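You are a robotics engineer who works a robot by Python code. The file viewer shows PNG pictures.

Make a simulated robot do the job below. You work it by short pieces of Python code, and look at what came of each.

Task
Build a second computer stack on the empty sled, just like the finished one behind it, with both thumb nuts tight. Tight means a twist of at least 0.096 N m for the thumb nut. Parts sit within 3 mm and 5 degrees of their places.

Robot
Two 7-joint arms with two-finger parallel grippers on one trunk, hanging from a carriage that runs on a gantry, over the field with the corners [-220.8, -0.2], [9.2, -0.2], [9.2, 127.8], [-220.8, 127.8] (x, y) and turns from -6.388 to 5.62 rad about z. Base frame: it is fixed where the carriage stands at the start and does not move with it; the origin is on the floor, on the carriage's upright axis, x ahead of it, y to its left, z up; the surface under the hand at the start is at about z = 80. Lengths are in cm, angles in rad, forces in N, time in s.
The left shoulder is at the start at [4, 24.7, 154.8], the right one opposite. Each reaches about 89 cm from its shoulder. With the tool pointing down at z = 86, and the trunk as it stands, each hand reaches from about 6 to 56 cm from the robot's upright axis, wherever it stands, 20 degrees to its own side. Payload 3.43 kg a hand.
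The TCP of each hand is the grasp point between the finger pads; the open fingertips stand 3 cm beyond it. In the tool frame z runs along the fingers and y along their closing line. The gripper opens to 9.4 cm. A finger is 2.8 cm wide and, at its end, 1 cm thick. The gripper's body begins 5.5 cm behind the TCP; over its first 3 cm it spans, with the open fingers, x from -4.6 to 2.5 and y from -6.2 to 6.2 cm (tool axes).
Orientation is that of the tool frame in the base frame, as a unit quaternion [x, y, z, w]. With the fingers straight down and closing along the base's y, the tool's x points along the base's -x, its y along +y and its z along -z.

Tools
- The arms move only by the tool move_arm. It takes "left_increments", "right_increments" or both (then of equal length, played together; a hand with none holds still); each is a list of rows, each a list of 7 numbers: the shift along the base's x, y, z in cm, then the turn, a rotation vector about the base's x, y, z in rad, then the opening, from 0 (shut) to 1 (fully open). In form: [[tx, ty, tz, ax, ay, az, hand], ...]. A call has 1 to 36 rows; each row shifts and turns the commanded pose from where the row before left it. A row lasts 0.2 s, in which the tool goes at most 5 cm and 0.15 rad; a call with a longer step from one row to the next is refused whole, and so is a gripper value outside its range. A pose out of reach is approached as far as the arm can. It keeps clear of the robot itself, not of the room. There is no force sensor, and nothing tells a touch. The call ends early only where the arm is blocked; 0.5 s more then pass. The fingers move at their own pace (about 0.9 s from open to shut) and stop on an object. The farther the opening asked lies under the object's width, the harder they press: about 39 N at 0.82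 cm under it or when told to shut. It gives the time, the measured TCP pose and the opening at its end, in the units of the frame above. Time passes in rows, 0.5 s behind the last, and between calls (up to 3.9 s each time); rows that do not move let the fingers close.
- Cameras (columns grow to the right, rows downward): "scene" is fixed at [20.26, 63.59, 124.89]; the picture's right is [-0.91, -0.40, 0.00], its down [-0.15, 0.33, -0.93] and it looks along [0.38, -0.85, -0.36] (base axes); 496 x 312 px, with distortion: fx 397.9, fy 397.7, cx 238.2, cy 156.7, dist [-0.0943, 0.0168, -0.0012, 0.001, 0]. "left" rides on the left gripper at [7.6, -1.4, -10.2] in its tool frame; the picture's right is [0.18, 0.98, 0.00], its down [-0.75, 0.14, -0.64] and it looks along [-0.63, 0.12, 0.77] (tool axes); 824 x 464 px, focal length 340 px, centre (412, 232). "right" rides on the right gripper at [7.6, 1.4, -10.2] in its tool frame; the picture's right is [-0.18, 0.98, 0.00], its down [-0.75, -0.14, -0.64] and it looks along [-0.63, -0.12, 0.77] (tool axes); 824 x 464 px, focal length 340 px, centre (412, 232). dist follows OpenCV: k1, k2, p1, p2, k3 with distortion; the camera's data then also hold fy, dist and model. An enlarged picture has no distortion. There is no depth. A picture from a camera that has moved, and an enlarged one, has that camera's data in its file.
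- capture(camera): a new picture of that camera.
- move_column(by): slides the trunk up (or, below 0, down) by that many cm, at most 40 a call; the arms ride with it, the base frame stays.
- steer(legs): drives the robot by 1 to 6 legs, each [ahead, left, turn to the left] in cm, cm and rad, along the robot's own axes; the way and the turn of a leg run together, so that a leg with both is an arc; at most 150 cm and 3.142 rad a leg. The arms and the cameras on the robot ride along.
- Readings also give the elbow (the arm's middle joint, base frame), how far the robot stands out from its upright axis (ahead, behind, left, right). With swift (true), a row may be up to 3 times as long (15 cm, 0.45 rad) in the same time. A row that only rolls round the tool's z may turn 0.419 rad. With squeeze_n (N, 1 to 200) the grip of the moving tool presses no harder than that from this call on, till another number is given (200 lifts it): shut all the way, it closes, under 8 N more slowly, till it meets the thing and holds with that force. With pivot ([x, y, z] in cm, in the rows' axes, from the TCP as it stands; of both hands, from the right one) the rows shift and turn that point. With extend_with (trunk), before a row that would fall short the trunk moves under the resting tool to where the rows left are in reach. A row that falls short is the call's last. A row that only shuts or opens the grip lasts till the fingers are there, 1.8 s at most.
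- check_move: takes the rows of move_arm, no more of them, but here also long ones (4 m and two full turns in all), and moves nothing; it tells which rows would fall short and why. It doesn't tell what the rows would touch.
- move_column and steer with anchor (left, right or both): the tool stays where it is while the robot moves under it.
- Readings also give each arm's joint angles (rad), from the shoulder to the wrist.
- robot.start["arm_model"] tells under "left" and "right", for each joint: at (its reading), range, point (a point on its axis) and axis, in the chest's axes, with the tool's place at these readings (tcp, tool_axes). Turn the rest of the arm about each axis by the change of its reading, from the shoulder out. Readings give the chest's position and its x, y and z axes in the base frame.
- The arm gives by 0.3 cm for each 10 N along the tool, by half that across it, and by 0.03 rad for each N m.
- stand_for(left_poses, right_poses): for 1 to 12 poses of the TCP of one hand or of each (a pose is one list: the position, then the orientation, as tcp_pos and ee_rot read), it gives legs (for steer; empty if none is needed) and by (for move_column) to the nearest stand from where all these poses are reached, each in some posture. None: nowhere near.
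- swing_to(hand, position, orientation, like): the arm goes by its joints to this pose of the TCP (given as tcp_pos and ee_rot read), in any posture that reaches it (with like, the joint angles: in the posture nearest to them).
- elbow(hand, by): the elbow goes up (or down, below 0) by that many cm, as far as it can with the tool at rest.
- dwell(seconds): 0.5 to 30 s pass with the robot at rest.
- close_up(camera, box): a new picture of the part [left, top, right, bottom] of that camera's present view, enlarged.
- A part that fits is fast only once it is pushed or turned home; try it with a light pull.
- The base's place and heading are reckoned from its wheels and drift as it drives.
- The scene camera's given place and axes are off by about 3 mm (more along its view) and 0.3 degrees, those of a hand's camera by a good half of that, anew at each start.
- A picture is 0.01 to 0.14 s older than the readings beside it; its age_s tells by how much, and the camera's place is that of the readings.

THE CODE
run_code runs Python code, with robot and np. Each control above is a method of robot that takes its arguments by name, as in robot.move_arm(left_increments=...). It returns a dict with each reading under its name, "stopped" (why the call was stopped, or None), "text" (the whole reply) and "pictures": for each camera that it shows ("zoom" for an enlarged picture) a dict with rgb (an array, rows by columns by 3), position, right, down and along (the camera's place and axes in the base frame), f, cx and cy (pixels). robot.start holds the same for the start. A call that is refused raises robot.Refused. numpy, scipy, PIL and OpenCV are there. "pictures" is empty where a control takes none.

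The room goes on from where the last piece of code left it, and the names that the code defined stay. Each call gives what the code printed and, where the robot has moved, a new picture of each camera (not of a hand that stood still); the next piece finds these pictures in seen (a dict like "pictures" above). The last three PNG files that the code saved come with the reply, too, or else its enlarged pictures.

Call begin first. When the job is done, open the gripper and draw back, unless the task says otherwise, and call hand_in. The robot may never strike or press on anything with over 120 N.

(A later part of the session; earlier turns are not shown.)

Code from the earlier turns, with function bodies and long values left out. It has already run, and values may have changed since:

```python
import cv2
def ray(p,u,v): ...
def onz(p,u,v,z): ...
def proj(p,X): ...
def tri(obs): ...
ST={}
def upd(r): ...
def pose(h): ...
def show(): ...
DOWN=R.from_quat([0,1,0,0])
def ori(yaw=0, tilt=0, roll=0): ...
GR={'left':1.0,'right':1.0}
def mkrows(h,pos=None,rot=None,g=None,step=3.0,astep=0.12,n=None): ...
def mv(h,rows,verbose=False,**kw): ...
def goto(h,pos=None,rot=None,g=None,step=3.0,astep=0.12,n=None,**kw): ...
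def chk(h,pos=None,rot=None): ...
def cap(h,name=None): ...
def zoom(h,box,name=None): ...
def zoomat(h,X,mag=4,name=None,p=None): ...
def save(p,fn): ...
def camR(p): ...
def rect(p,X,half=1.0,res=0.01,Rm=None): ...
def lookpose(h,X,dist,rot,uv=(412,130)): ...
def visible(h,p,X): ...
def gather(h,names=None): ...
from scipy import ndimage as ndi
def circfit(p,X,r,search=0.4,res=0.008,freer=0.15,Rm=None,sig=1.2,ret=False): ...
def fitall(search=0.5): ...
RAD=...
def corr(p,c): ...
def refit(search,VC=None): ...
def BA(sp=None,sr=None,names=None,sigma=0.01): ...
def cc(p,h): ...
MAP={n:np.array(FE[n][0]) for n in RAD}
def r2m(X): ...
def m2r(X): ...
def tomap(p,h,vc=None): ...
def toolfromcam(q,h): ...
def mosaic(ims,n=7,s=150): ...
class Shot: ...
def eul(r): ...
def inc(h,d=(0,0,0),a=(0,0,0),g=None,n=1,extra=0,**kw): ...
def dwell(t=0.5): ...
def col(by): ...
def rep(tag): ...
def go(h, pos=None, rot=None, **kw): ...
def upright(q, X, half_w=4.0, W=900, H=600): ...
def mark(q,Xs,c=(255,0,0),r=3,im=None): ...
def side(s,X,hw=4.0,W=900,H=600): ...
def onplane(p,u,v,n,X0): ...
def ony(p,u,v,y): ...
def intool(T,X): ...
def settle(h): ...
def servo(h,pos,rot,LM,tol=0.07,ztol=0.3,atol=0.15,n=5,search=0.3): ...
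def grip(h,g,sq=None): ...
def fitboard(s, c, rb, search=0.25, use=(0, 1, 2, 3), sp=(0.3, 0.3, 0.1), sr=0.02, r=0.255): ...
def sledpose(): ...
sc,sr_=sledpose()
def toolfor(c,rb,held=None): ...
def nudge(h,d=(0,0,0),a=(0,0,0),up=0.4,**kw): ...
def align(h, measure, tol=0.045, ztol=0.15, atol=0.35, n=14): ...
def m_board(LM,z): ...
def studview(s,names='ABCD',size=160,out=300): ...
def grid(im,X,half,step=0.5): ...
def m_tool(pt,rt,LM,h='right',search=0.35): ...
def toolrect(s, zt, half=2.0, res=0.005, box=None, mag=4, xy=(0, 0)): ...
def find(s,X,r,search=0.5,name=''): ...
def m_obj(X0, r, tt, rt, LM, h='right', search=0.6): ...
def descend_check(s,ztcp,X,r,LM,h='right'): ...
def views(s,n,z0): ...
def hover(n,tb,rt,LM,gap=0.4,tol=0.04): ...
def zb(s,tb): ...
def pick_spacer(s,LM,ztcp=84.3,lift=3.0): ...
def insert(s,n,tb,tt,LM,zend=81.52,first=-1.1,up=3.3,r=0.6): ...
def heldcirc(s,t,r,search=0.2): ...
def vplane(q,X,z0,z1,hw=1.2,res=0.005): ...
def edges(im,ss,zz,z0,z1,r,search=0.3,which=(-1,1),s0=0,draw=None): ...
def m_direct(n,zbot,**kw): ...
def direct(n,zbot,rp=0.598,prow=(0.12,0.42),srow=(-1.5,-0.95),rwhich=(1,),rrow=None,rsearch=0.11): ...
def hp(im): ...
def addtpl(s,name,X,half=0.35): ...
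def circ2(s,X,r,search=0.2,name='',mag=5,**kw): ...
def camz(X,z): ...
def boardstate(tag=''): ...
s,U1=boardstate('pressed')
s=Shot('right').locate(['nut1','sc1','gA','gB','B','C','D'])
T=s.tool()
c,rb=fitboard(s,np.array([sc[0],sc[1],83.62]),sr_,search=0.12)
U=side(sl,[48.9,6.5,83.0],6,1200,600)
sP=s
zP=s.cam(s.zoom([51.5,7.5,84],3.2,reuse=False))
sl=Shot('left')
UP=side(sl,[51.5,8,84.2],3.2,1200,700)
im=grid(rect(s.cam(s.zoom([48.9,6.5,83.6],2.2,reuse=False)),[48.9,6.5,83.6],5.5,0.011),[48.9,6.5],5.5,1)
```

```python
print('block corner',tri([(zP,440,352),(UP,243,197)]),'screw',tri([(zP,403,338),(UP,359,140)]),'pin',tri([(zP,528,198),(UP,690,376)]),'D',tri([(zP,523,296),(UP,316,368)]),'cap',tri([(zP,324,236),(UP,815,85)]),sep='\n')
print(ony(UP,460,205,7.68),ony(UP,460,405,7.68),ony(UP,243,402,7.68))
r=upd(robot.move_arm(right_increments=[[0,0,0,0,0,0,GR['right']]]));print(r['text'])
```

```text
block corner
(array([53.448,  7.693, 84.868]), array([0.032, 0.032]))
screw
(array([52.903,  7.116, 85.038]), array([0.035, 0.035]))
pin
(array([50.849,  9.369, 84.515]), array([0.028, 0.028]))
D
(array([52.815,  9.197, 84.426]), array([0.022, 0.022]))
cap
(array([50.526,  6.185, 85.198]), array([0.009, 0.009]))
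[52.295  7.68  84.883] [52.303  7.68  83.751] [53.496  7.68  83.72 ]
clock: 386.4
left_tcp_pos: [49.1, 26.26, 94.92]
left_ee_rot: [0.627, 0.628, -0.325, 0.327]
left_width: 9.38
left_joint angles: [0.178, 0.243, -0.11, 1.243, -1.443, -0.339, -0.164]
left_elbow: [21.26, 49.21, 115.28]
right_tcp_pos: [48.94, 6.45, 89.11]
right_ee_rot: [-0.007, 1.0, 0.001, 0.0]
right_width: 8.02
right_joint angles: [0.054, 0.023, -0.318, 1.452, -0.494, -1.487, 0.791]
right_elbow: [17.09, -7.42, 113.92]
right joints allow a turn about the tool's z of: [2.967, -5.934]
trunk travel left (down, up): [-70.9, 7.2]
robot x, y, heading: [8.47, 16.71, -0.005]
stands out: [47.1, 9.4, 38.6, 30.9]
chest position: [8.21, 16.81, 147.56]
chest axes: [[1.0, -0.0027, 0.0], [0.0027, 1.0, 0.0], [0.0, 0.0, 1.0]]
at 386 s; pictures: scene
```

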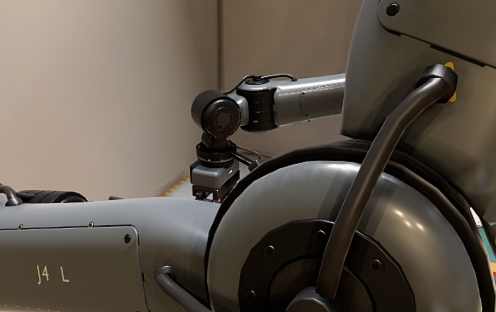

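```python
ZP=83.6
ims=[addtpl(sP,n,[x,y,ZP],hf) for n,(x,y,hf) in dict(tS=(49.9,4.15,0.35),tR=(46.85,4.08,0.35),d1=(46.45,5.42,0.35),d2=(48.75,7.3,0.42),d3=(51.2,4.8,0.28),d4=(46.65,8.13,0.42),d5=(46.5,7.1,0.35),d6=(50.15,7.2,0.21)).items()]
save(mosaic(ims,8,150),'a.png')
LMT=['tS','tR','d1','d2','d3','d4','d5','d6','B','C']
go('left',[49,28.5,94],ori(-90,55))
rt=ori(0);X=MAP['nut1'].copy()
inc('right',(0,0,0.6),g=0.4)
go('right',[X[0],X[1],89.5],rt);go('right',[X[0],X[1],86.7],rt);settle('right')
ok,e,s=align('right',m_obj(X,0.224,[0,0,5.5],rt,['nut2','tR','d1','d4','B'],search=0.4),tol=0.05,ztol=0.3,atol=0.35);save(mosaic(s.vis),'m.png');show()
```

```text
obj [43.968 -2.169 81.205] r 0.228 score 0.82 {'nut2': 0.005, 'tR': 0.012, 'd1': 0.005, 'd4': 0.004, 'B': 0.04}
 align 0 [ 0.088  0.034 -0.03 ] [-0.036 -0.019 -0.241]
   obj [43.971 -2.169 81.205] r 0.228 score 0.83 {'nut2': 0.004, 'tR': 0.016, 'd1': 0.01, 'd4': 0.005, 'B': 0.04}
 align 1 [ 0.016 -0.002  0.065] [ 0.092 -0.053 -0.208]
left [48.9  28.45 94.09] z [ 0.003 -0.818 -0.575] y [1.    0.003 0.002] w 9.38 elb [21.43, 51.05, 116.55] q [0.188, 0.309, -0.161, 1.206, -1.414, -0.255, -0.19]
right [44.03 -2.31 86.77] z [ 0.002  0.    -1.   ] y [-0.006  1.    -0.   ] w 3.78 elb [10.6, -10.75, 113.94] q [-0.134, 0.105, -0.145, 1.583, -0.552, -1.41, 0.696]
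t 392.3 chest [8.21, 16.69, 147.71] base [8.47, 16.71, -0.005]
at 392 s; pictures: scene, right, left, a.png, m.png
```

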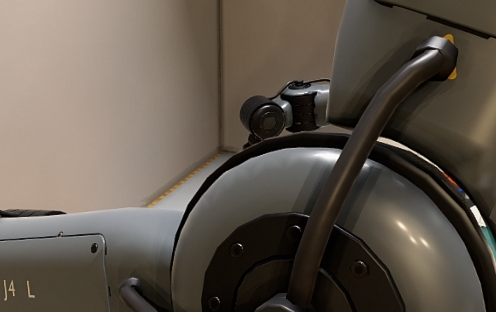

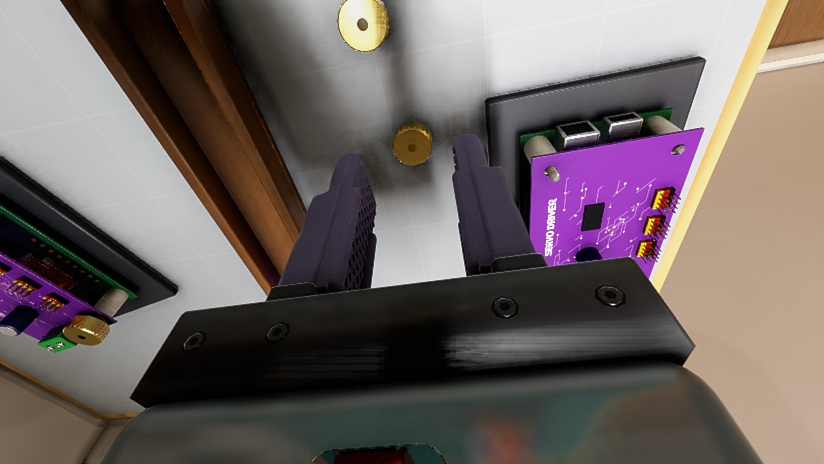

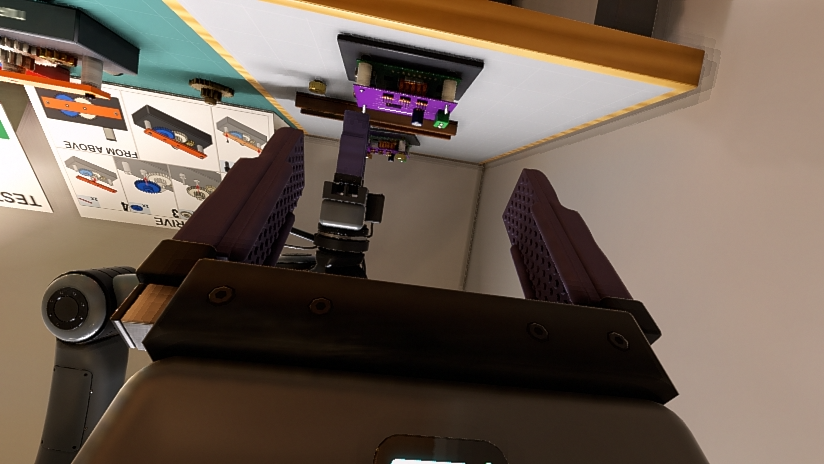

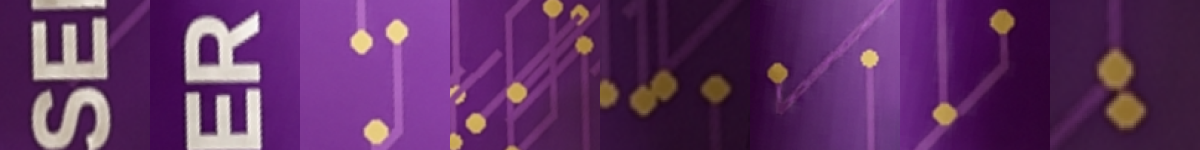

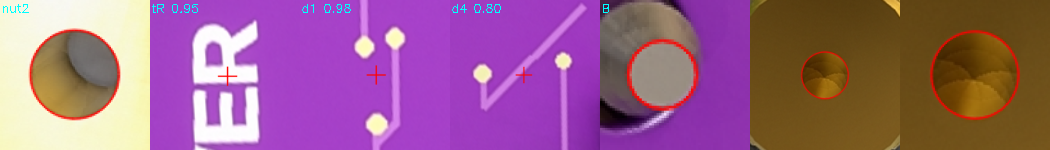

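```python
RREL=DOWN.inv()
s,t=descend_check(s,83.6,s.F['X'],0.224,['nut2','tR','d1','d4']);v=s.vis
assert np.linalg.norm(t[:2])<0.12 and s.F['score']>0.6
grip('right',0.28,10);grip('right',0,10);col(3.0);dwell()
s=Shot('right');tt=heldcirc(s,t,0.224);save(mosaic(v+s.vis),'m.png');save(toolrect(s,t[2],1.6,0.005,box=1.0,mag=5),'a.png')
```

```text
right vc [-0.071 -0.06   0.101  0.057 -0.042 -0.02 ] {'nut2': 0.003, 'tR': 0.011, 'd1': 0.004, 'd4': 0.012}
tcp [43.948 -2.196 83.622] [-0.051  0.103  0.222] obj [43.964 -2.17  81.205] in tool [-0.02   0.028  2.417] r 0.2271314684406654 score 0.917150564048712
width 3.17
width 1.93
held [-0.025 -0.013  2.417] 0.22706220980232614 0.6847448630995111
at 399 s; pictures: scene, right, m.png, a.png
```

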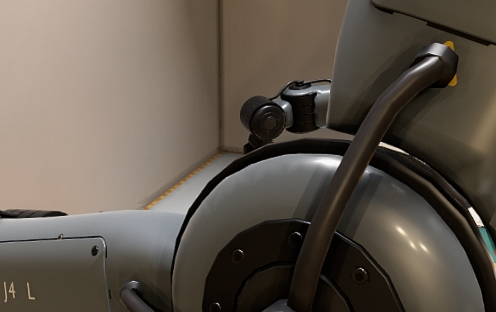

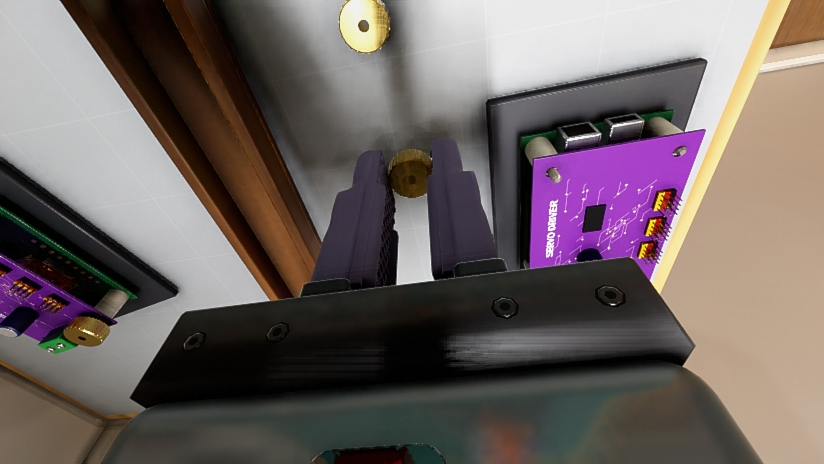

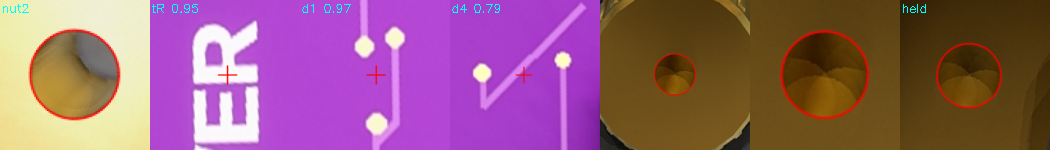

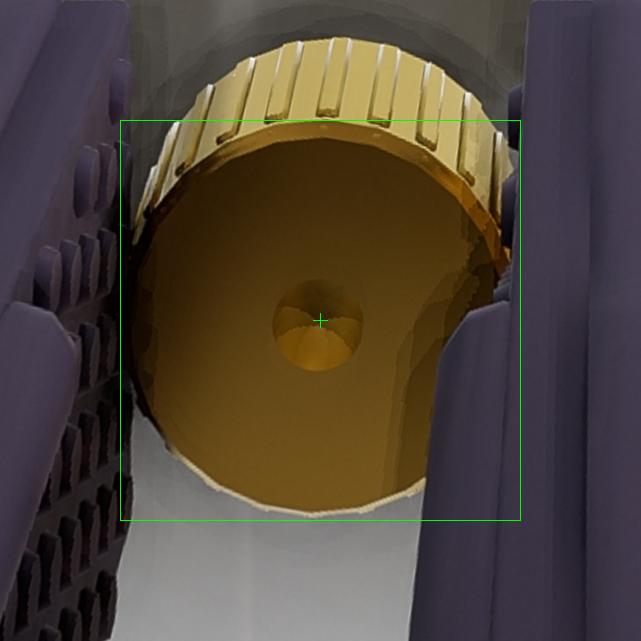

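```python
MAP.pop('nut1',None)
tb=np.array([tt[0],-0.015,tt[2]+1.28]);print(tb)
inc('right',(0,0,3.0))
go('right',[MAP['A'][0],MAP['A'][1],89.6],ori(0));settle('right');show()
def rollrows(deg,g,step=22):
    n=int(np.ceil(abs(deg)/step));z=pose('right')[1].apply([0,0,1]);z=np.array([0,0,-1.])
    return [[0,0,0,0,0,float(np.radians(deg)/n),float(g)]]*n
for dg in(60,90,120,150,-60,-90,-120,-150):
    try: print(dg,robot.check_move(right_increments=rollrows(dg,0))['text'])
    except robot.Refused as e: print(dg,e)
```

```text
[-0.025 -0.015  3.697]
left [48.96 28.43 94.03] z [ 0.003 -0.818 -0.575] y [1.    0.003 0.002] w 9.38 elb [21.45, 51.31, 116.56] q [0.187, 0.311, -0.159, 1.211, -1.417, -0.257, -0.185]
right [44.83  3.69 89.73] z [-0.008 -0.004 -1.   ] y [ 0.004  1.    -0.004] w 1.93 elb [12.42, -8.71, 113.62] q [-0.087, 0.047, -0.257, 1.621, -0.515, -1.527, 0.773]
t 401.4 chest [8.2, 16.81, 147.54] base [8.47, 16.71, -0.005]
60 every row is in reach
90 every row is in reach
120 every row is in reach
150 every row is in reach
-60 every row is in reach
-90 every row is in reach
-120 every row is in reach
-150 every row is in reach
at 401 s; pictures: scene, right
```

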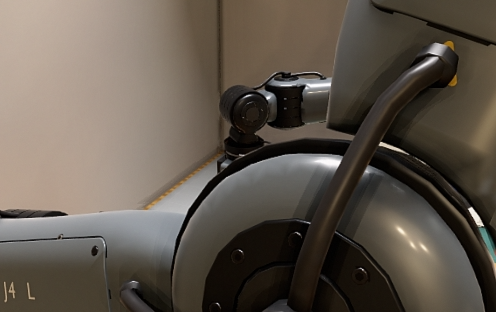

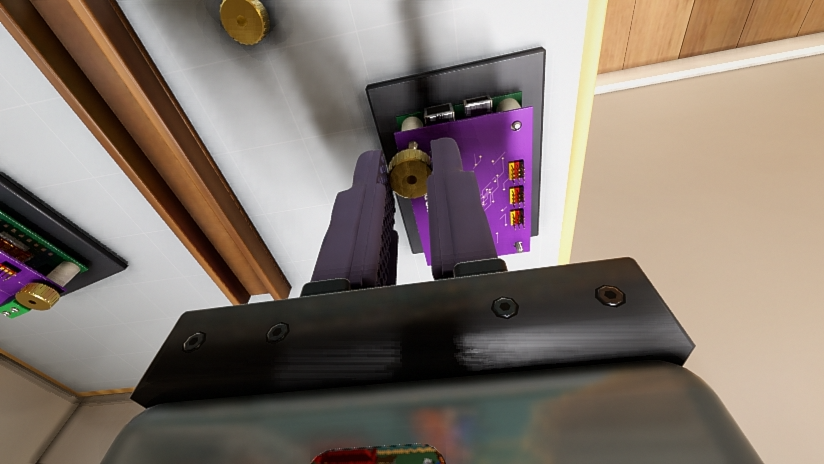

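```python
def occluded(s,X):
    # ray from the camera to X crossing a finger or the held thing (tool frame boxes)
    T=s.tool();c=intool(T,s.cam()['position']);x=intool(T,X);w=ST[s.h+'_width']/2
    for z in np.linspace(-5,3.0,17):
        if x[2]<=z: break
        p=c+(x-c)*(z-c[2])/(x[2]-c[2]);th=1.25 if z>1 else 2.3
        if abs(p[0])<1.85 and (w-0.45 if z<2 or w>1.2 else -1)<abs(p[1])<w+th: return True
    return False
def loc(LM,search=0.3,h='right',nmax=7,verbose=False):
    s=Shot(h);L=[n for n in LM if n in MAP and visible(h,s.cam(),MAP[n]) and not occluded(s,MAP[n])][:nmax]
    s.err={}
    if L: s.locate(L,search,verbose=verbose)
    return s
def roll(deg,g=None,step=20,**kw):
    g=GR['right'] if g is None else g
    r=mv('right',rollrows(deg,g,step)+[[0,0,0,0,0,0,float(g)]],**kw);dwell(0.5);return r
LMA=['nut2','B','tR','d4','d2','tS','d1','d5','d3','C','d6']
def rep2(tag,tb):
    s=loc(LMA);T=s.tool();print(tag,'pt',T[0]+T[1].apply(tb),'axis',T[1].apply([0,0,1]),'yaw',round(T[1].inv().inv().apply([0,1,0])[0],3),s.err,ST['right_joint angles']);return s
s=rep2(0,tb)
for dg in(45,45,-90,-45,-45,90):
    roll(dg);s=rep2(dg,tb)
save(mosaic(s.vis),'m.png')
```

```text
0 pt [44.83   3.855 85.968] axis [-0.006 -0.005 -1.   ] yaw 0.003 {'nut2': 0.003, 'B': 0.003} [-0.087, 0.047, -0.257, 1.621, -0.515, -1.527, 0.773]
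45 pt [44.946  4.067 86.126] axis [-0.006 -0.    -1.   ] yaw -0.702 {} [-0.037, 0.056, -0.22, 1.574, -0.873, -1.51, 0.314]
45 pt [45.032  3.797 85.965] axis [ 0.    -0.007 -1.   ] yaw -1.0 {'tS': 0.009, 'd3': 0.003, 'C': 0.034} [0.061, 0.115, -0.281, 1.499, -1.236, -1.44, -0.058]
-90 pt [44.95   3.942 85.984] axis [-0.004  0.002 -1.   ] yaw 0.003 {'nut2': 0.001, 'B': 0.001} [-0.093, 0.044, -0.255, 1.625, -0.482, -1.52, 0.74]
-45 pt [44.99   3.869 85.923] axis [-0.005  0.005 -1.   ] yaw 0.709 {'nut2': 0.005, 'B': 0.007, 'd4': 0.009, 'd2': 0.005, 'd5': 0.009, 'd3': 0.007, 'C': 0.008} [-0.117, 0.037, -0.316, 1.642, -0.086, -1.522, 1.19]
-45 pt [44.997  3.935 86.002] axis [-0.001  0.011 -1.   ] yaw 1.0 {'B': 0.021, 'd4': 0.006, 'd2': 0.001, 'tS': 0.007, 'd1': 0.007, 'd5': 0.006, 'd3': 0.02} [-0.117, 0.021, -0.38, 1.639, 0.312, -1.518, 1.641]
90 pt [45.002  3.855 85.984] axis [-0.007  0.004 -1.   ] yaw 0.008 {'nut2': 0.001, 'B': 0.001} [-0.098, 0.042, -0.265, 1.628, -0.403, -1.524, 0.675]
at 411 s; pictures: scene, m.png
```

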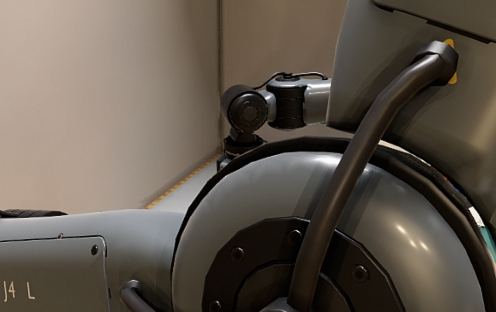

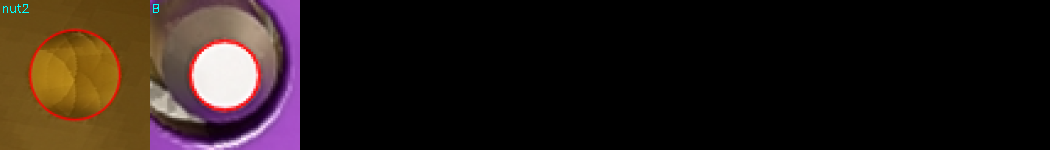

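```python
def m_tool2(pt,rt,LM):
    def f():
        s=loc(LM);T=s.tool()
        if len(s.err)<2 or max(s.err.values())>0.03: print(s.err)
        return np.array(pt)-T[0],(rt*T[1].inv()).as_rotvec(degrees=True),s
    return f
rt=ori(0);pt=MAP['A']+[0,0,0.4]-rt.apply(tb)
ok,e,s=align('right',m_tool2(pt,rt,LMA),tol=0.05,ztol=0.15,atol=0.3);print(ok,s.err)
d,im=direct('A',84.8,rp=0.52,prow=(0.05,0.25),srow=(-0.6,-0.2),rrow=(0.5,0.7),rsearch=0.1);print(d);save(im,'a.png')
```

```text
align 0 [-0.116  0.023 -1.187] [-0.225 -0.383  0.469]
 align 1 [0.001 0.003 0.067] [ 0.16  -0.238 -0.166]
True {'nut2': 0.001, 'B': 0.001}
[ 0.17  -0.089]
at 413 s; pictures: scene, right, a.png
```

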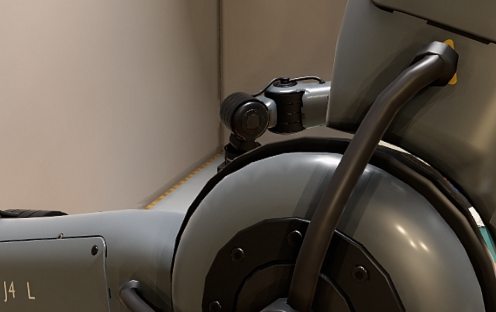

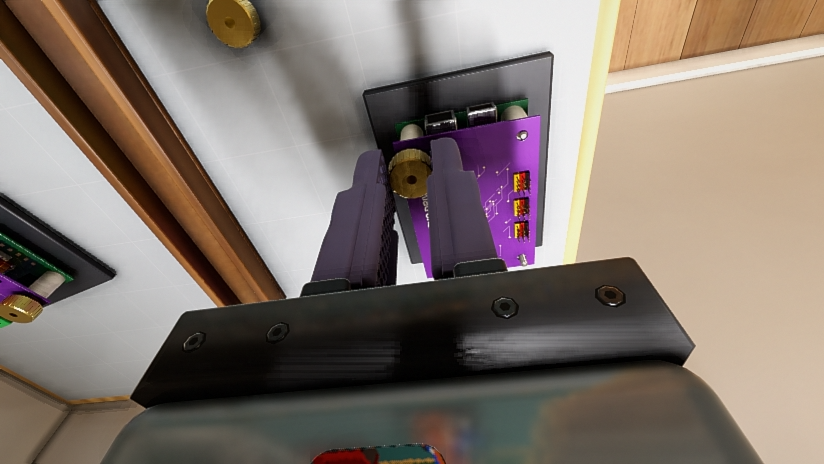

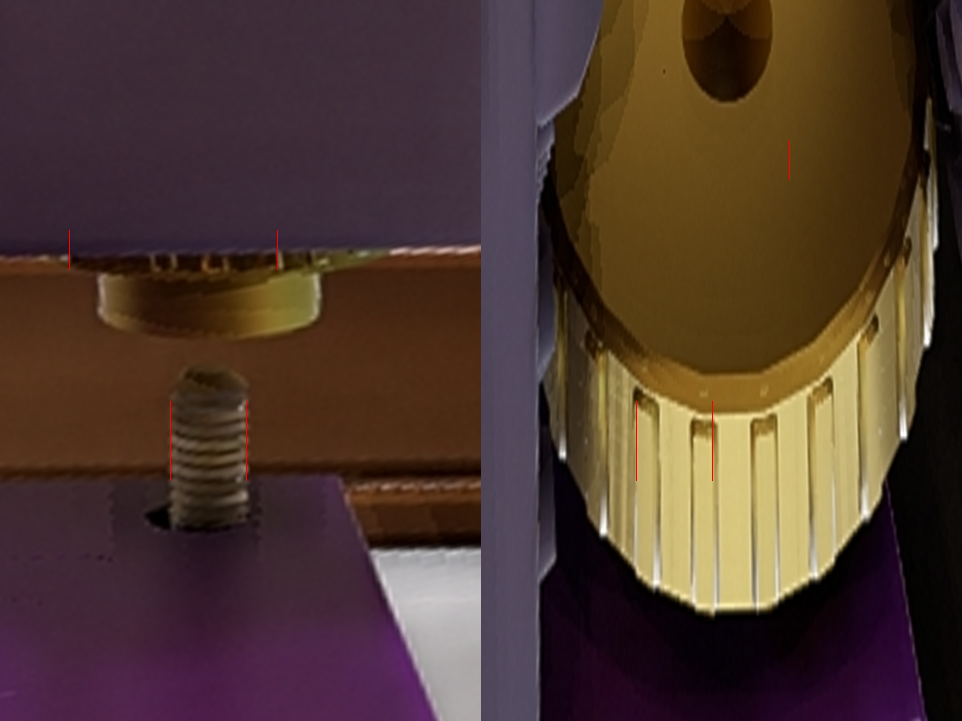

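```python
def sideN(n,z0=None,hw=1.6):
    X=MAP[n];s=Shot('left');q=s.cam(s.zoom(X,6,reuse=False));im,ss,zz,nn=vplane(q,X,83.2,86.2,hw,0.006);return im
ims=[]
for dz in(-0.4,-0.15,-0.12):
    col(dz);dwell();s=rep2(dz,tb);ims.append(sideN('A'))
save(np.hstack(ims),'a.png');heldcirc(s,tt,0.224)
```

```text
-0.4 pt [44.894  3.861 84.304] axis [-0.005 -0.005 -1.   ] yaw -0.002 {'nut2': 0.003, 'B': 0.003} [-0.077, 0.068, -0.286, 1.581, -0.483, -1.48, 0.768]
-0.15 pt [44.873  3.91  84.306] axis [-0.004 -0.003 -1.   ] yaw -0.004 {'nut2': 0.004, 'B': 0.006} [-0.077, 0.07, -0.288, 1.578, -0.482, -1.477, 0.768]
-0.12 pt [44.885  3.863 84.111] axis [-0.004 -0.001 -1.   ] yaw -0.003 {'nut2': 0.003, 'B': 0.003} [-0.079, 0.066, -0.283, 1.583, -0.487, -1.482, 0.768]
held [-0.013 -0.012  2.417] 0.2255114423175368 1.486138036465754
at 416 s; pictures: scene, right, left, a.png
```

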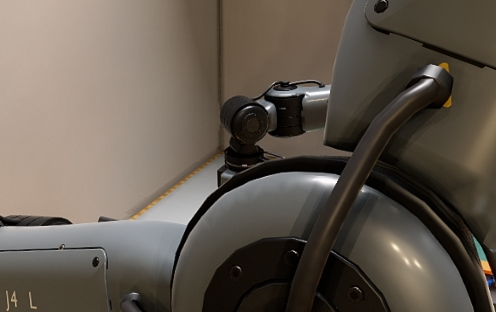

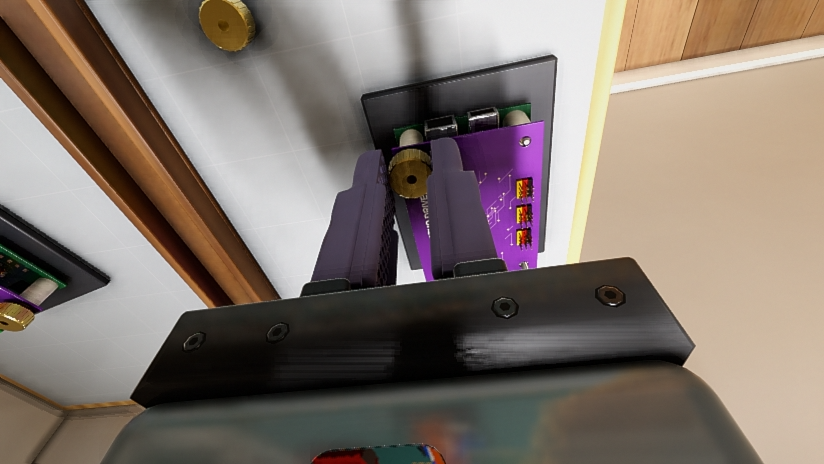

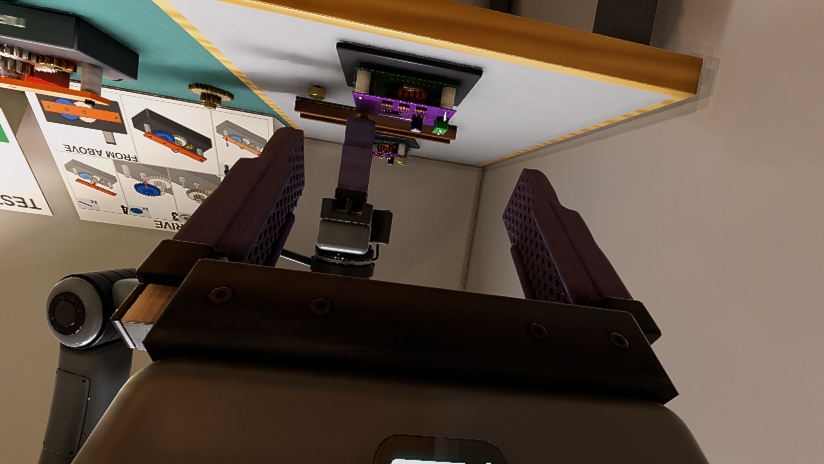

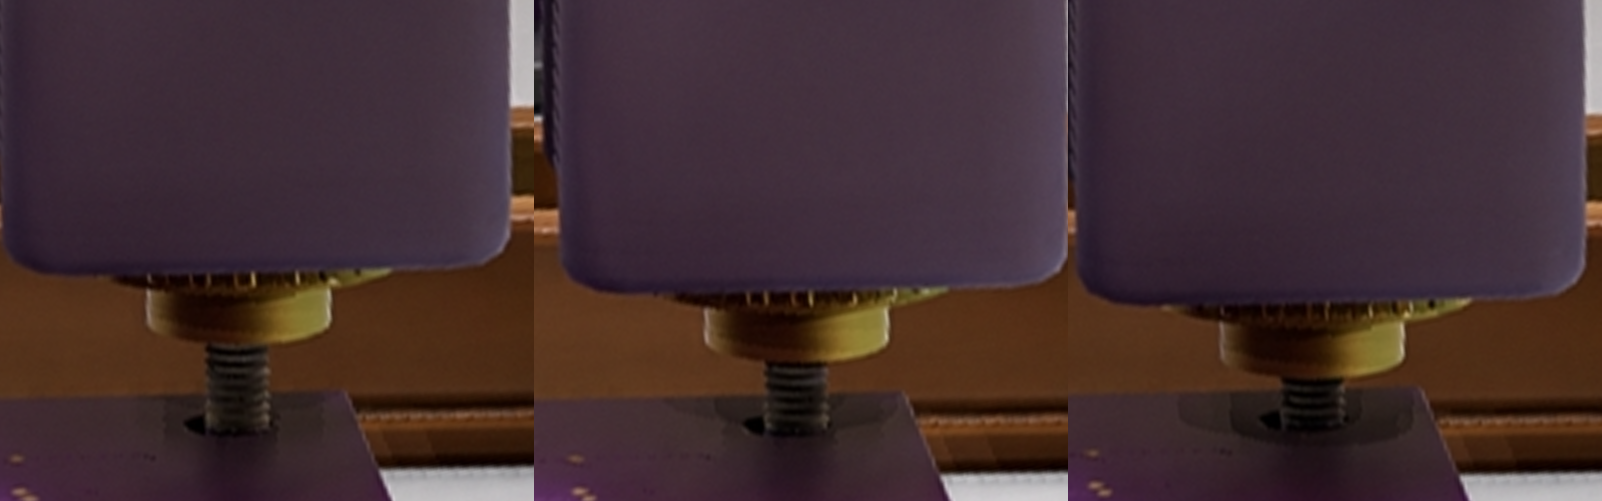

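```python
ims=[sideN('A')]
for dz in(-0.12,-0.12):
    col(dz);dwell();s=rep2(dz,tb);ims.append(sideN('A'))
save(np.hstack(ims),'a.png');heldcirc(s,tt,0.224)
```

```text
-0.12 pt [44.898  3.863 84.065] axis [-0.004 -0.002 -1.   ] yaw -0.003 {'nut2': 0.003, 'B': 0.003} [-0.077, 0.068, -0.286, 1.581, -0.485, -1.482, 0.77]
-0.12 pt [44.912  3.865 84.004] axis [-0.003 -0.002 -1.   ] yaw -0.003 {'nut2': 0.001, 'B': 0.002} [-0.075, 0.068, -0.286, 1.578, -0.485, -1.478, 0.77]
held [-0.053 -0.027  2.417] 0.22747898996057941 1.4618368561879977
at 418 s; pictures: scene, a.png
```

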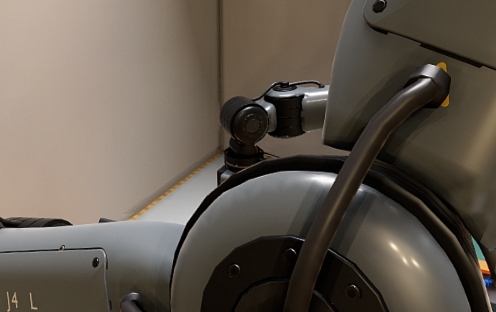

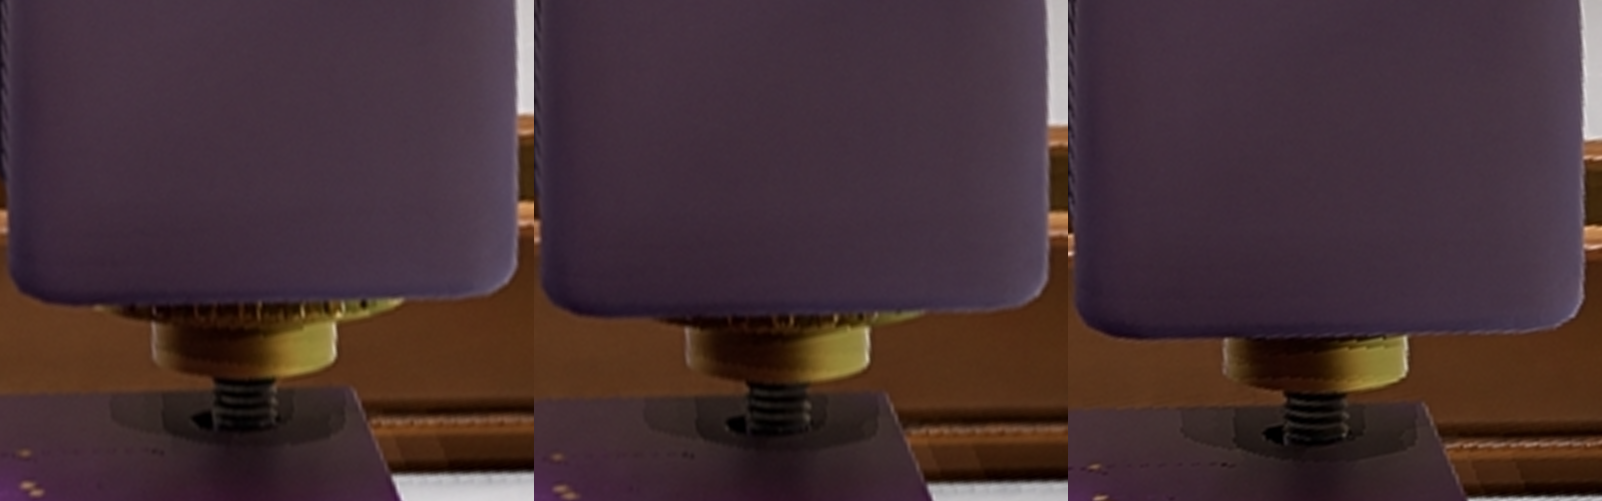

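```python
roll(-90,step=10);s=rep2(-90,tb);a=sideN('A');heldcirc(s,tt,0.224)
grip('right',0.28);b=sideN('A');s=rep2('open',tb);heldcirc(s,tt,0.224)
save(np.hstack([a,b]),'a.png')
```

```text
-90 pt [44.939  3.857 83.877] axis [-0.004  0.001 -1.   ] yaw 1.0 {'B': 0.024, 'd4': 0.006, 'd2': 0.001, 'tS': 0.001, 'd1': 0.0, 'd5': 0.006, 'd3': 0.021} [-0.11, 0.012, -0.382, 1.588, 0.328, -1.48, 1.627]
held [-0.1   -0.036  2.417] 0.22858054648363826 1.13110427434593
width 2.62
open pt [44.959  3.918 83.819] axis [-0.004  0.001 -1.   ] yaw 1.0 {'B': 0.031, 'd4': 0.003, 'd2': 0.003, 'tS': 0.005, 'd1': 0.004, 'd5': 0.004, 'd3': 0.01} [-0.108, 0.01, -0.382, 1.587, 0.328, -1.48, 1.627]
held [-0.19  -0.066  2.417] 0.22989262188445747 1.2439777829046657
at 423 s; pictures: scene, right, a.png
```

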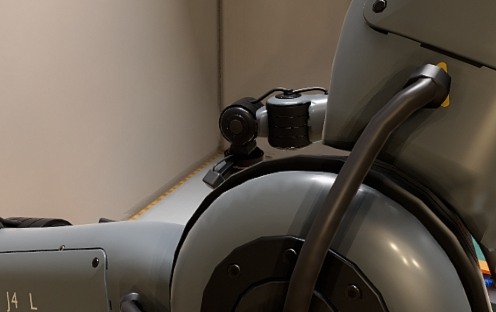

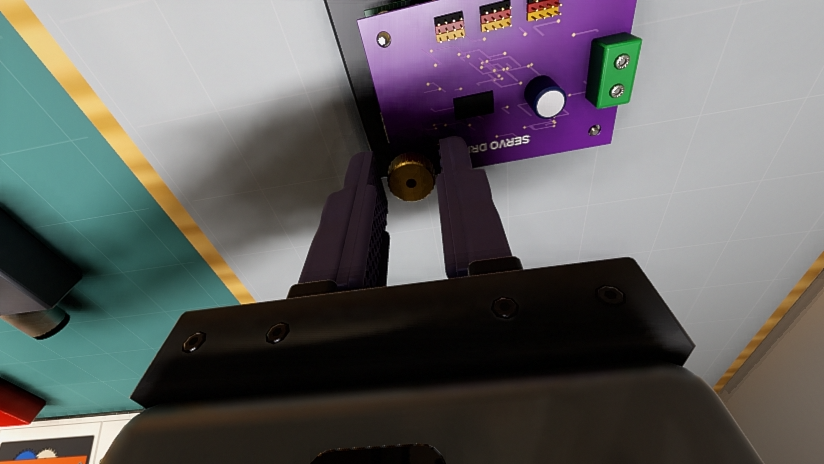

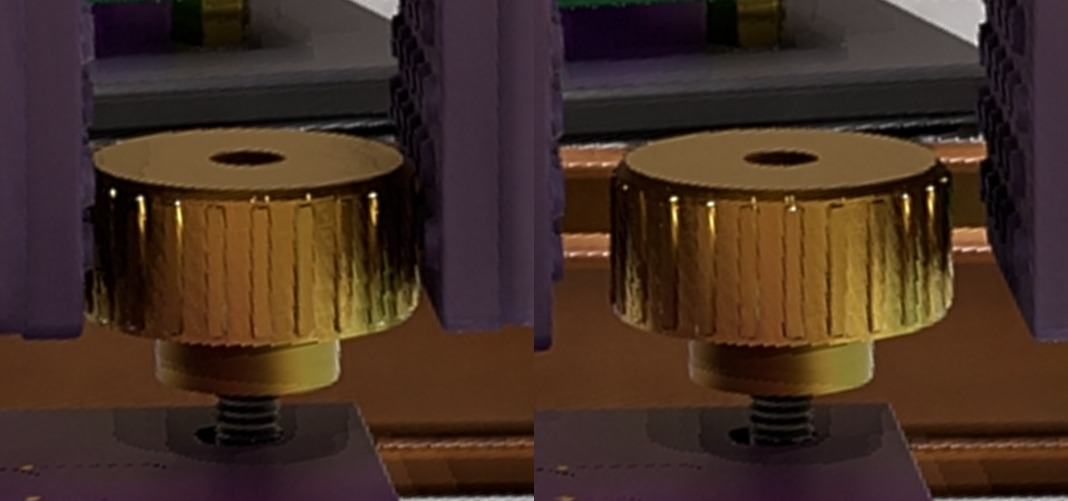

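```python
def nutz(s,n,z0):
    # height of the nut's top from its hole, given that it lies on the stud's axis
    X=np.array([MAP[n][0],MAP[n][1],z0]);F=s.circ(X,0.226,0.25,'nut',freer=0.02);o,d=ray(F['p'],*F['uv'])
    A=np.stack([d,[0,0,-1.]],1);k=np.linalg.lstsq(A,np.array([X[0],X[1],0])-o,rcond=None)[0];return k[1],np.linalg.norm(A@k-(np.array([X[0],X[1],0])-o))
def yawnow(): 
    y=pose('right')[1].apply([0,1,0]);return np.degrees(np.arctan2(-y[0],y[1]))
OPEN=0.31
def stroke(y0,y1,sq,step=18):
    if abs(GR['right']-OPEN)>1e-6: grip('right',OPEN)
    roll(y0-yawnow())
    mv('right',[[0,0,0,0,0,0,0.]],squeeze_n=sq);dwell(0.6);w=ST['right_width']
    roll(y1-y0,step=step)
    mv('right',[[0,0,0,0,0,0,OPEN]]);dwell(0.5);return w
LMA2=['d4','d2','tS','d1','d5','d6','B']
def look(n,z0,LM):
    s=loc(LM);T=s.tool();z,res=nutz(s,n,z0);tip=T[0]+T[1].apply([0,0,2.7])
    print(f'nut top {z:.3f} (res {res:.3f}) axis off',(tip-MAP[n])[:2],'tip z',round(T[0][2]-3,2),'tilt',T[1].apply([0,0,1])[:2],'yaw',round(yawnow(),1),'lm',max(s.err.values()),'t',ST['clock']);return s,z
s,zn=look('A',85.27,LMA2);ims=[sideN('A')]
for i in range(3):
    w=stroke(110,-90,8);print('w',w);s,zn=look('A',zn,LMA2);ims.append(sideN('A'))
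save(np.hstack([i[:,60:-60] for i in ims]),'a.png')
```

```text
nut top 85.271 (res 0.026) axis off [0.068 0.078] tip z 84.51 tilt [-0.004  0.001] yaw -90.2 lm 0.03 t 422.7
width 2.93
w 1.94
nut top 85.258 (res 0.029) axis off [0.047 0.147] tip z 84.5 tilt [-0.007  0.002] yaw -89.7 lm 0.014 t 433.6
w 1.93
nut top 85.201 (res 0.033) axis off [0.065 0.015] tip z 84.47 tilt [-0.002  0.004] yaw -89.8 lm 0.028 t 443.5
w 1.89
nut top 85.140 (res 0.036) axis off [0.057 0.072] tip z 84.47 tilt [-0.003  0.007] yaw -90.3 lm 0.039 t 453.1
at 453 s; pictures: scene, a.png
```

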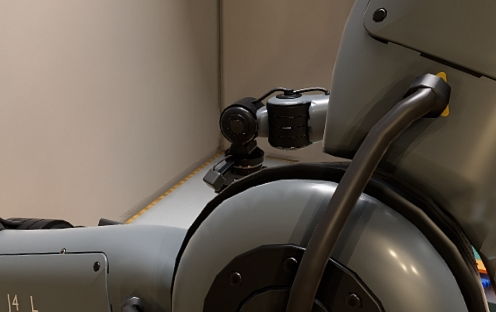

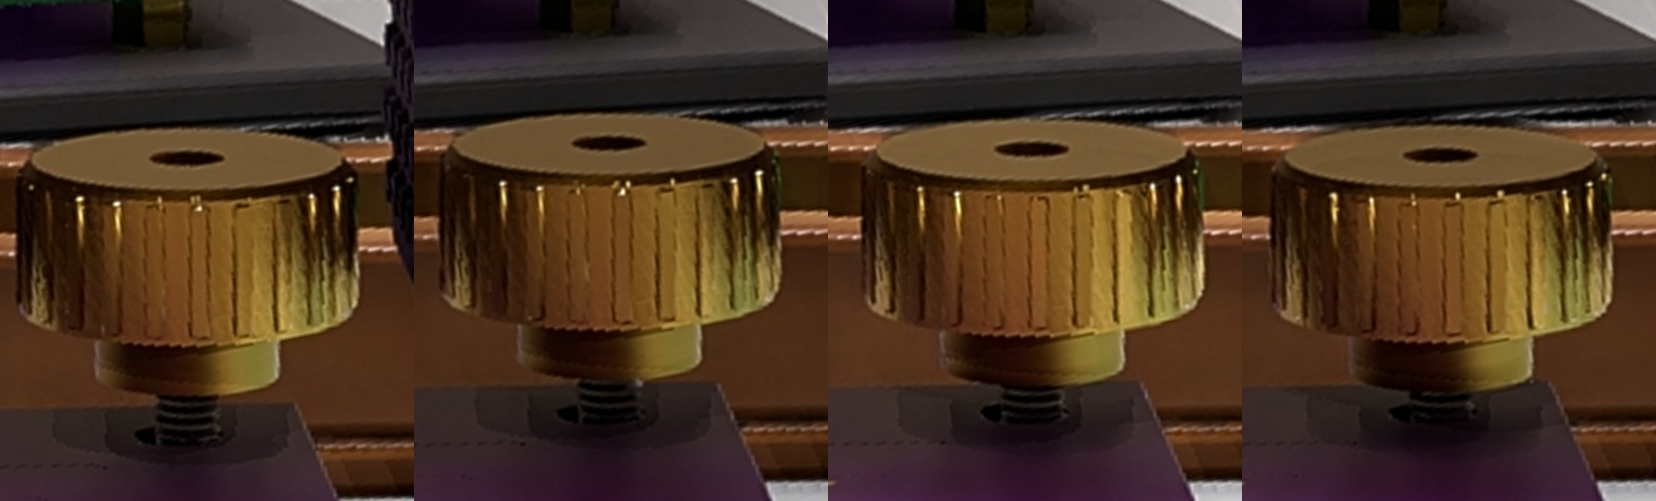

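```python
nudge('right',(-0.05,-0.06,-0.1),(-0.25,-0.2,0),up=0.25);s,zn=look('A',zn,LMA2);ims=[]
for i in range(5):
    w=stroke(110,-90,7);print('w',w);s,zn=look('A',zn,LMA2);ims.append(sideN('A'))
save(np.hstack([i[:,80:-80] for i in ims]),'a.png')
```

```text
nut top 85.159 (res 0.034) axis off [ 0.017 -0.084] tip z 84.43 tilt [-0.001 -0.001] yaw -90.5 lm 0.035 t 454.5
w 1.95
nut top 85.137 (res 0.034) axis off [0.119 0.145] tip z 84.39 tilt [0.002 0.008] yaw -89.8 lm 0.024 t 464.7
w 1.92
nut top 85.100 (res 0.035) axis off [0.155 0.07 ] tip z 84.36 tilt [-0.002 -0.003] yaw -90.1 lm 0.023 t 474.2
w 1.95
nut top 85.068 (res 0.034) axis off [0.056 0.117] tip z 84.37 tilt [0.003 0.002] yaw -90.2 lm 0.021 t 484.1
w 1.92
nut top 85.008 (res 0.028) axis off [0.066 0.04 ] tip z 84.42 tilt [-0.004  0.001] yaw -89.8 lm 0.034 t 495.9
w 1.91
nut top 84.967 (res 0.022) axis off [0.087 0.097] tip z 84.35 tilt [ 0.002 -0.   ] yaw -90.2 lm 0.03 t 506.4
at 506 s; pictures: scene, a.png
```

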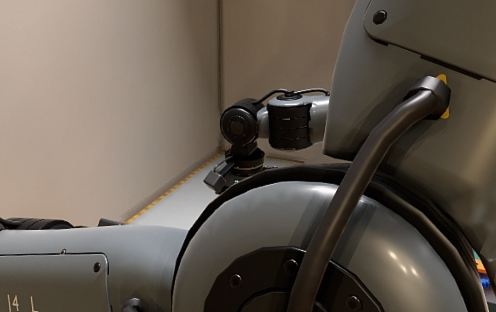

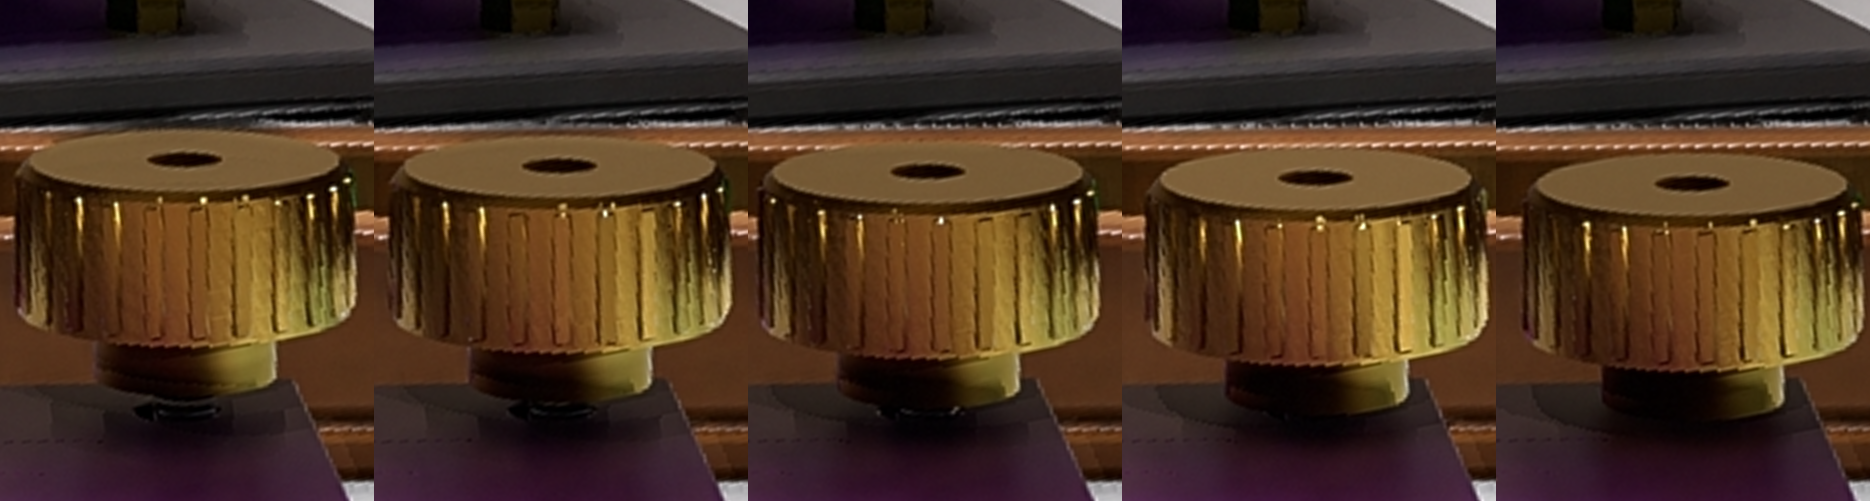

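```python
roll(-20-yawnow())
def sledshift(verbose=True):
    s=loc(['nut2','fin']);print('fixed lm',s.err);s.vis=[];o={}
    for n in['B','gB','gA','sc1','d4','d5','d2']:
        if visible('right',s.cam(),MAP[n]) and not occluded(s,MAP[n]):
            F=s.circ(MAP[n],RAD[n],0.3,n);o[n]=F['X']-MAP[n];print(n,o[n],round(F['score'],2))
    return s
s=sledshift();save(mosaic(s.vis),'m.png')
sl=Shot('left');U=side(sl,[48.9,6.5,82.0],8,1200,600);save(U,'a.png')
```

```text
fixed lm {'nut2': 0.001}
B [-0.048 -0.097  0.   ] 1.81
gB [-0.077 -0.07   0.   ] 0.71
gA [-0.105 -0.119  0.   ] 0.74
sc1 [-0.021 -0.126  0.   ] 0.61
d4 [-0.049 -0.105  0.   ] 0.88
at 508 s; pictures: scene, right, m.png, a.png
```

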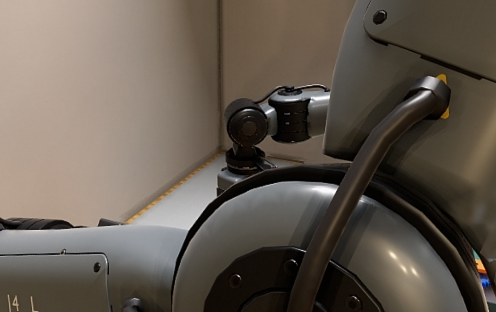

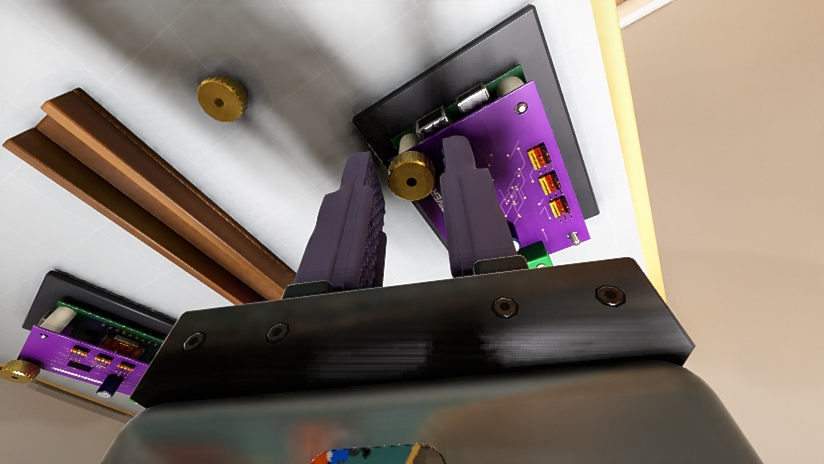

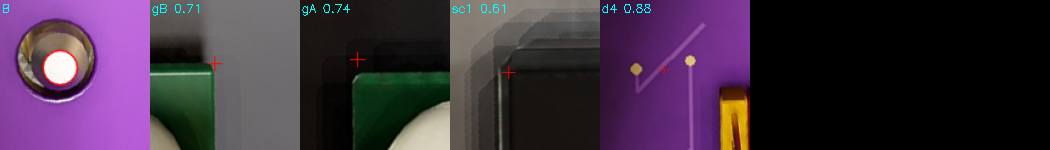

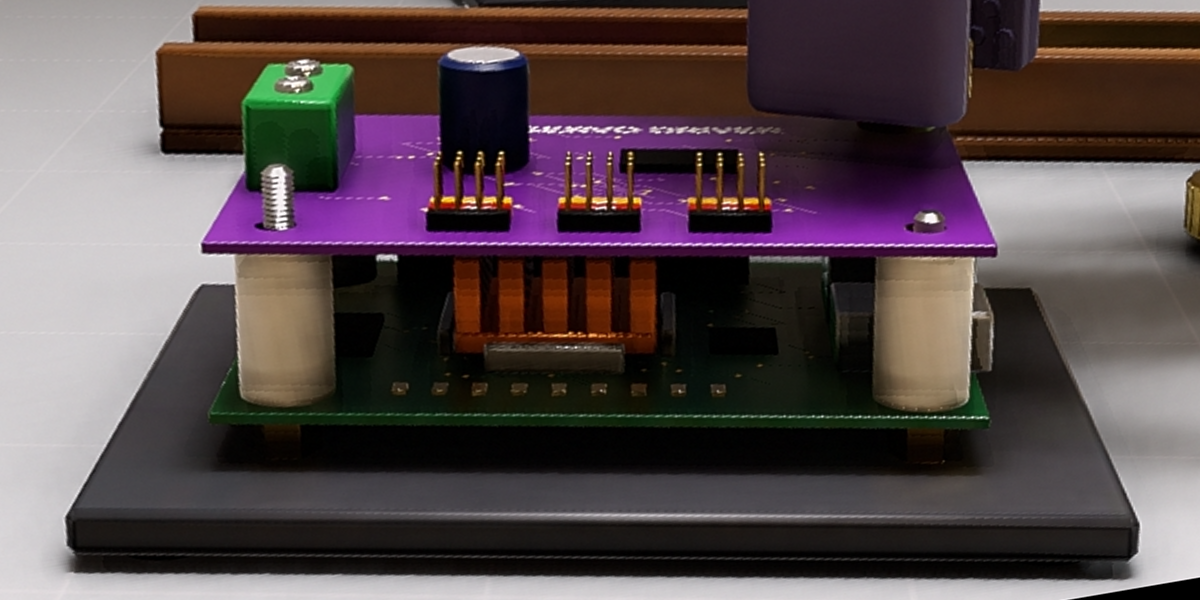

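```python
def ribphase(s,tt):
    # phase (deg, mod 15) of the knurl in the tool frame, seen on the side toward the camera
    T=s.tool();Xc=T[0]+T[1].apply(tt);F=s.circ(Xc,0.226,0.25,'nut',freer=0.02,Rm=(T[1]*DOWN.inv()).as_matrix(),mag=6);c=intool(T,F['X']);q=F['p']
    th=np.radians(np.arange(-37.5,37.5,0.25)+8);dz=np.arange(0.2,0.7,0.02)
    Pt=np.stack([c[0]+np.cos(th)[None,:]+0*dz[:,None],c[1]+np.sin(th)[None,:]+0*dz[:,None],c[2]+dz[:,None]+0*th[None,:]],-1).reshape(-1,3)
    uv=proj(q,T[0]+T[1].apply(Pt)).astype(np.float32).reshape(len(dz),len(th),2);im=cv2.remap(q['rgb'],uv[...,0]-.5,uv[...,1]-.5,cv2.INTER_LINEAR)
    L=np.log(im.astype(float).mean(2)+8).mean(0);g=np.abs(ndi.gaussian_filter1d(L,1.5,order=1));g=np.sqrt(g);z=((g-g.mean())*np.hanning(len(g))*np.exp(1j*24*th)).sum()
    return np.degrees(np.angle(z))/24%15,c,im
class SledWatch:
    def __init__(s):
        sh=Shot('left');q=sh.cam();u,v=proj(q,[48.9,10,82.2])[0];s.box=[u-82,v-46,u+82,v+46];z=zoom('left',s.box);s.q=sh.cam(z);s.ref=z['rgb'];s.d=np.linalg.norm(s.q['position']-[48.9,10,82])
    def __call__(s):
        z=zoom('left',s.box)['rgb'];o=[]
        for X in([44.1,9.85,81.4],[53.6,10.0,81.4]):
            u,v=proj(s.q,X)[0].astype(int);t=hp(s.ref[v-35:v+35,u-35:u+35]);I=hp(z[max(v-75,0):v+75,max(u-75,0):u+75]);Rr=cv2.matchTemplate(I,t,cv2.TM_CCOEFF_NORMED);i,j=np.unravel_index(Rr.argmax(),Rr.shape)
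            o.append((j+max(u-75,0)+35-u)*s.d/s.q['f'])
        return np.array(o)
SW=SledWatch();print(SW())
def close(sq): mv('right',[[0,0,0,0,0,0,0.]],squeeze_n=sq);dwell(0.8);return ST['right_width']
def creep(n,step=-20,tt=None,stop=2.5):
    ph0,c,im=ribphase(Shot('right'),tt);strips=[im];sw0=SW()
    for i in range(n):
        roll(step,step=7);ph,c,im=ribphase(Shot('right'),c);sw=SW();d=(ph-ph0+7.5)%15-7.5;ph0=ph;strips.append(im)
        print(f'yaw {yawnow():.1f} phase {ph:.1f} d {d:+.1f} nut in tool',c,'sled dx',sw)
        if abs(d)>stop or np.abs(sw-sw0).max()>0.25: break
    save(cv2.resize(np.vstack(strips),None,fx=2,fy=2),'m.png');return c
roll(110-yawnow());print(close(5))
tn=np.array([0,-0.015,r2m(pose('right')[0])[2]-0.04-zn]);print(tn)
tn=creep(10,-20,tn)
```

```text
[0. 0.]
1.96
[ 0.    -0.015  2.443]
yaw 90.0 phase 0.9 d -2.8 nut in tool [-0.096 -0.023  2.443] sled dx [0.019 0.   ]
at 515 s; pictures: scene, right, m.png
```

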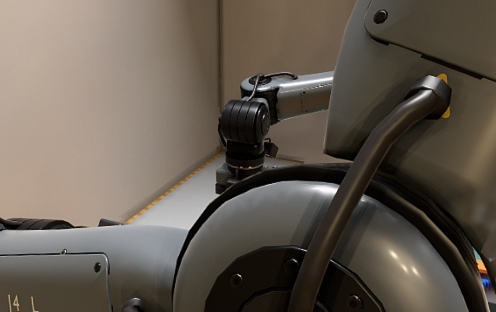

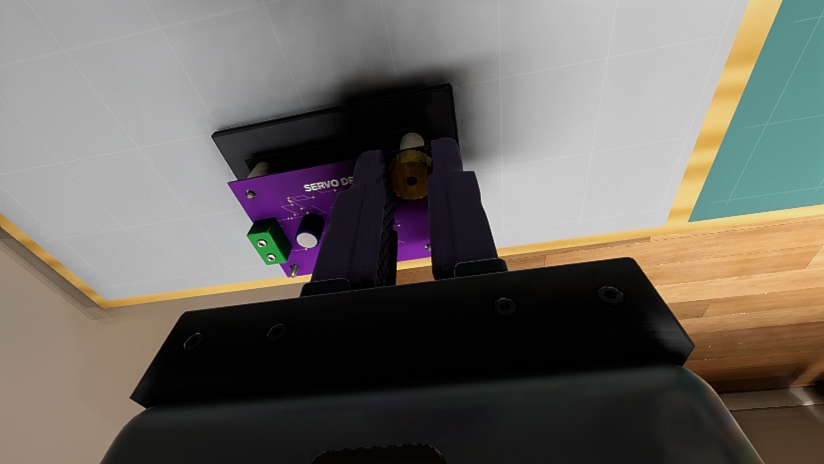

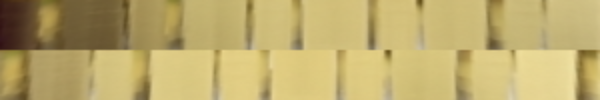

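```python
tn=creep(8,-20,tn,stop=4.2);save(sideN('A'),'a.png')
```

```text
yaw 69.9 phase 14.4 d -1.2 nut in tool [-0.093 -0.025  2.443] sled dx [0.019 0.019]
yaw 49.9 phase 9.2 d -5.2 nut in tool [-0.003 -0.028  2.443] sled dx [-0.019 -0.019]
at 518 s; pictures: scene, right, m.png, a.png
```

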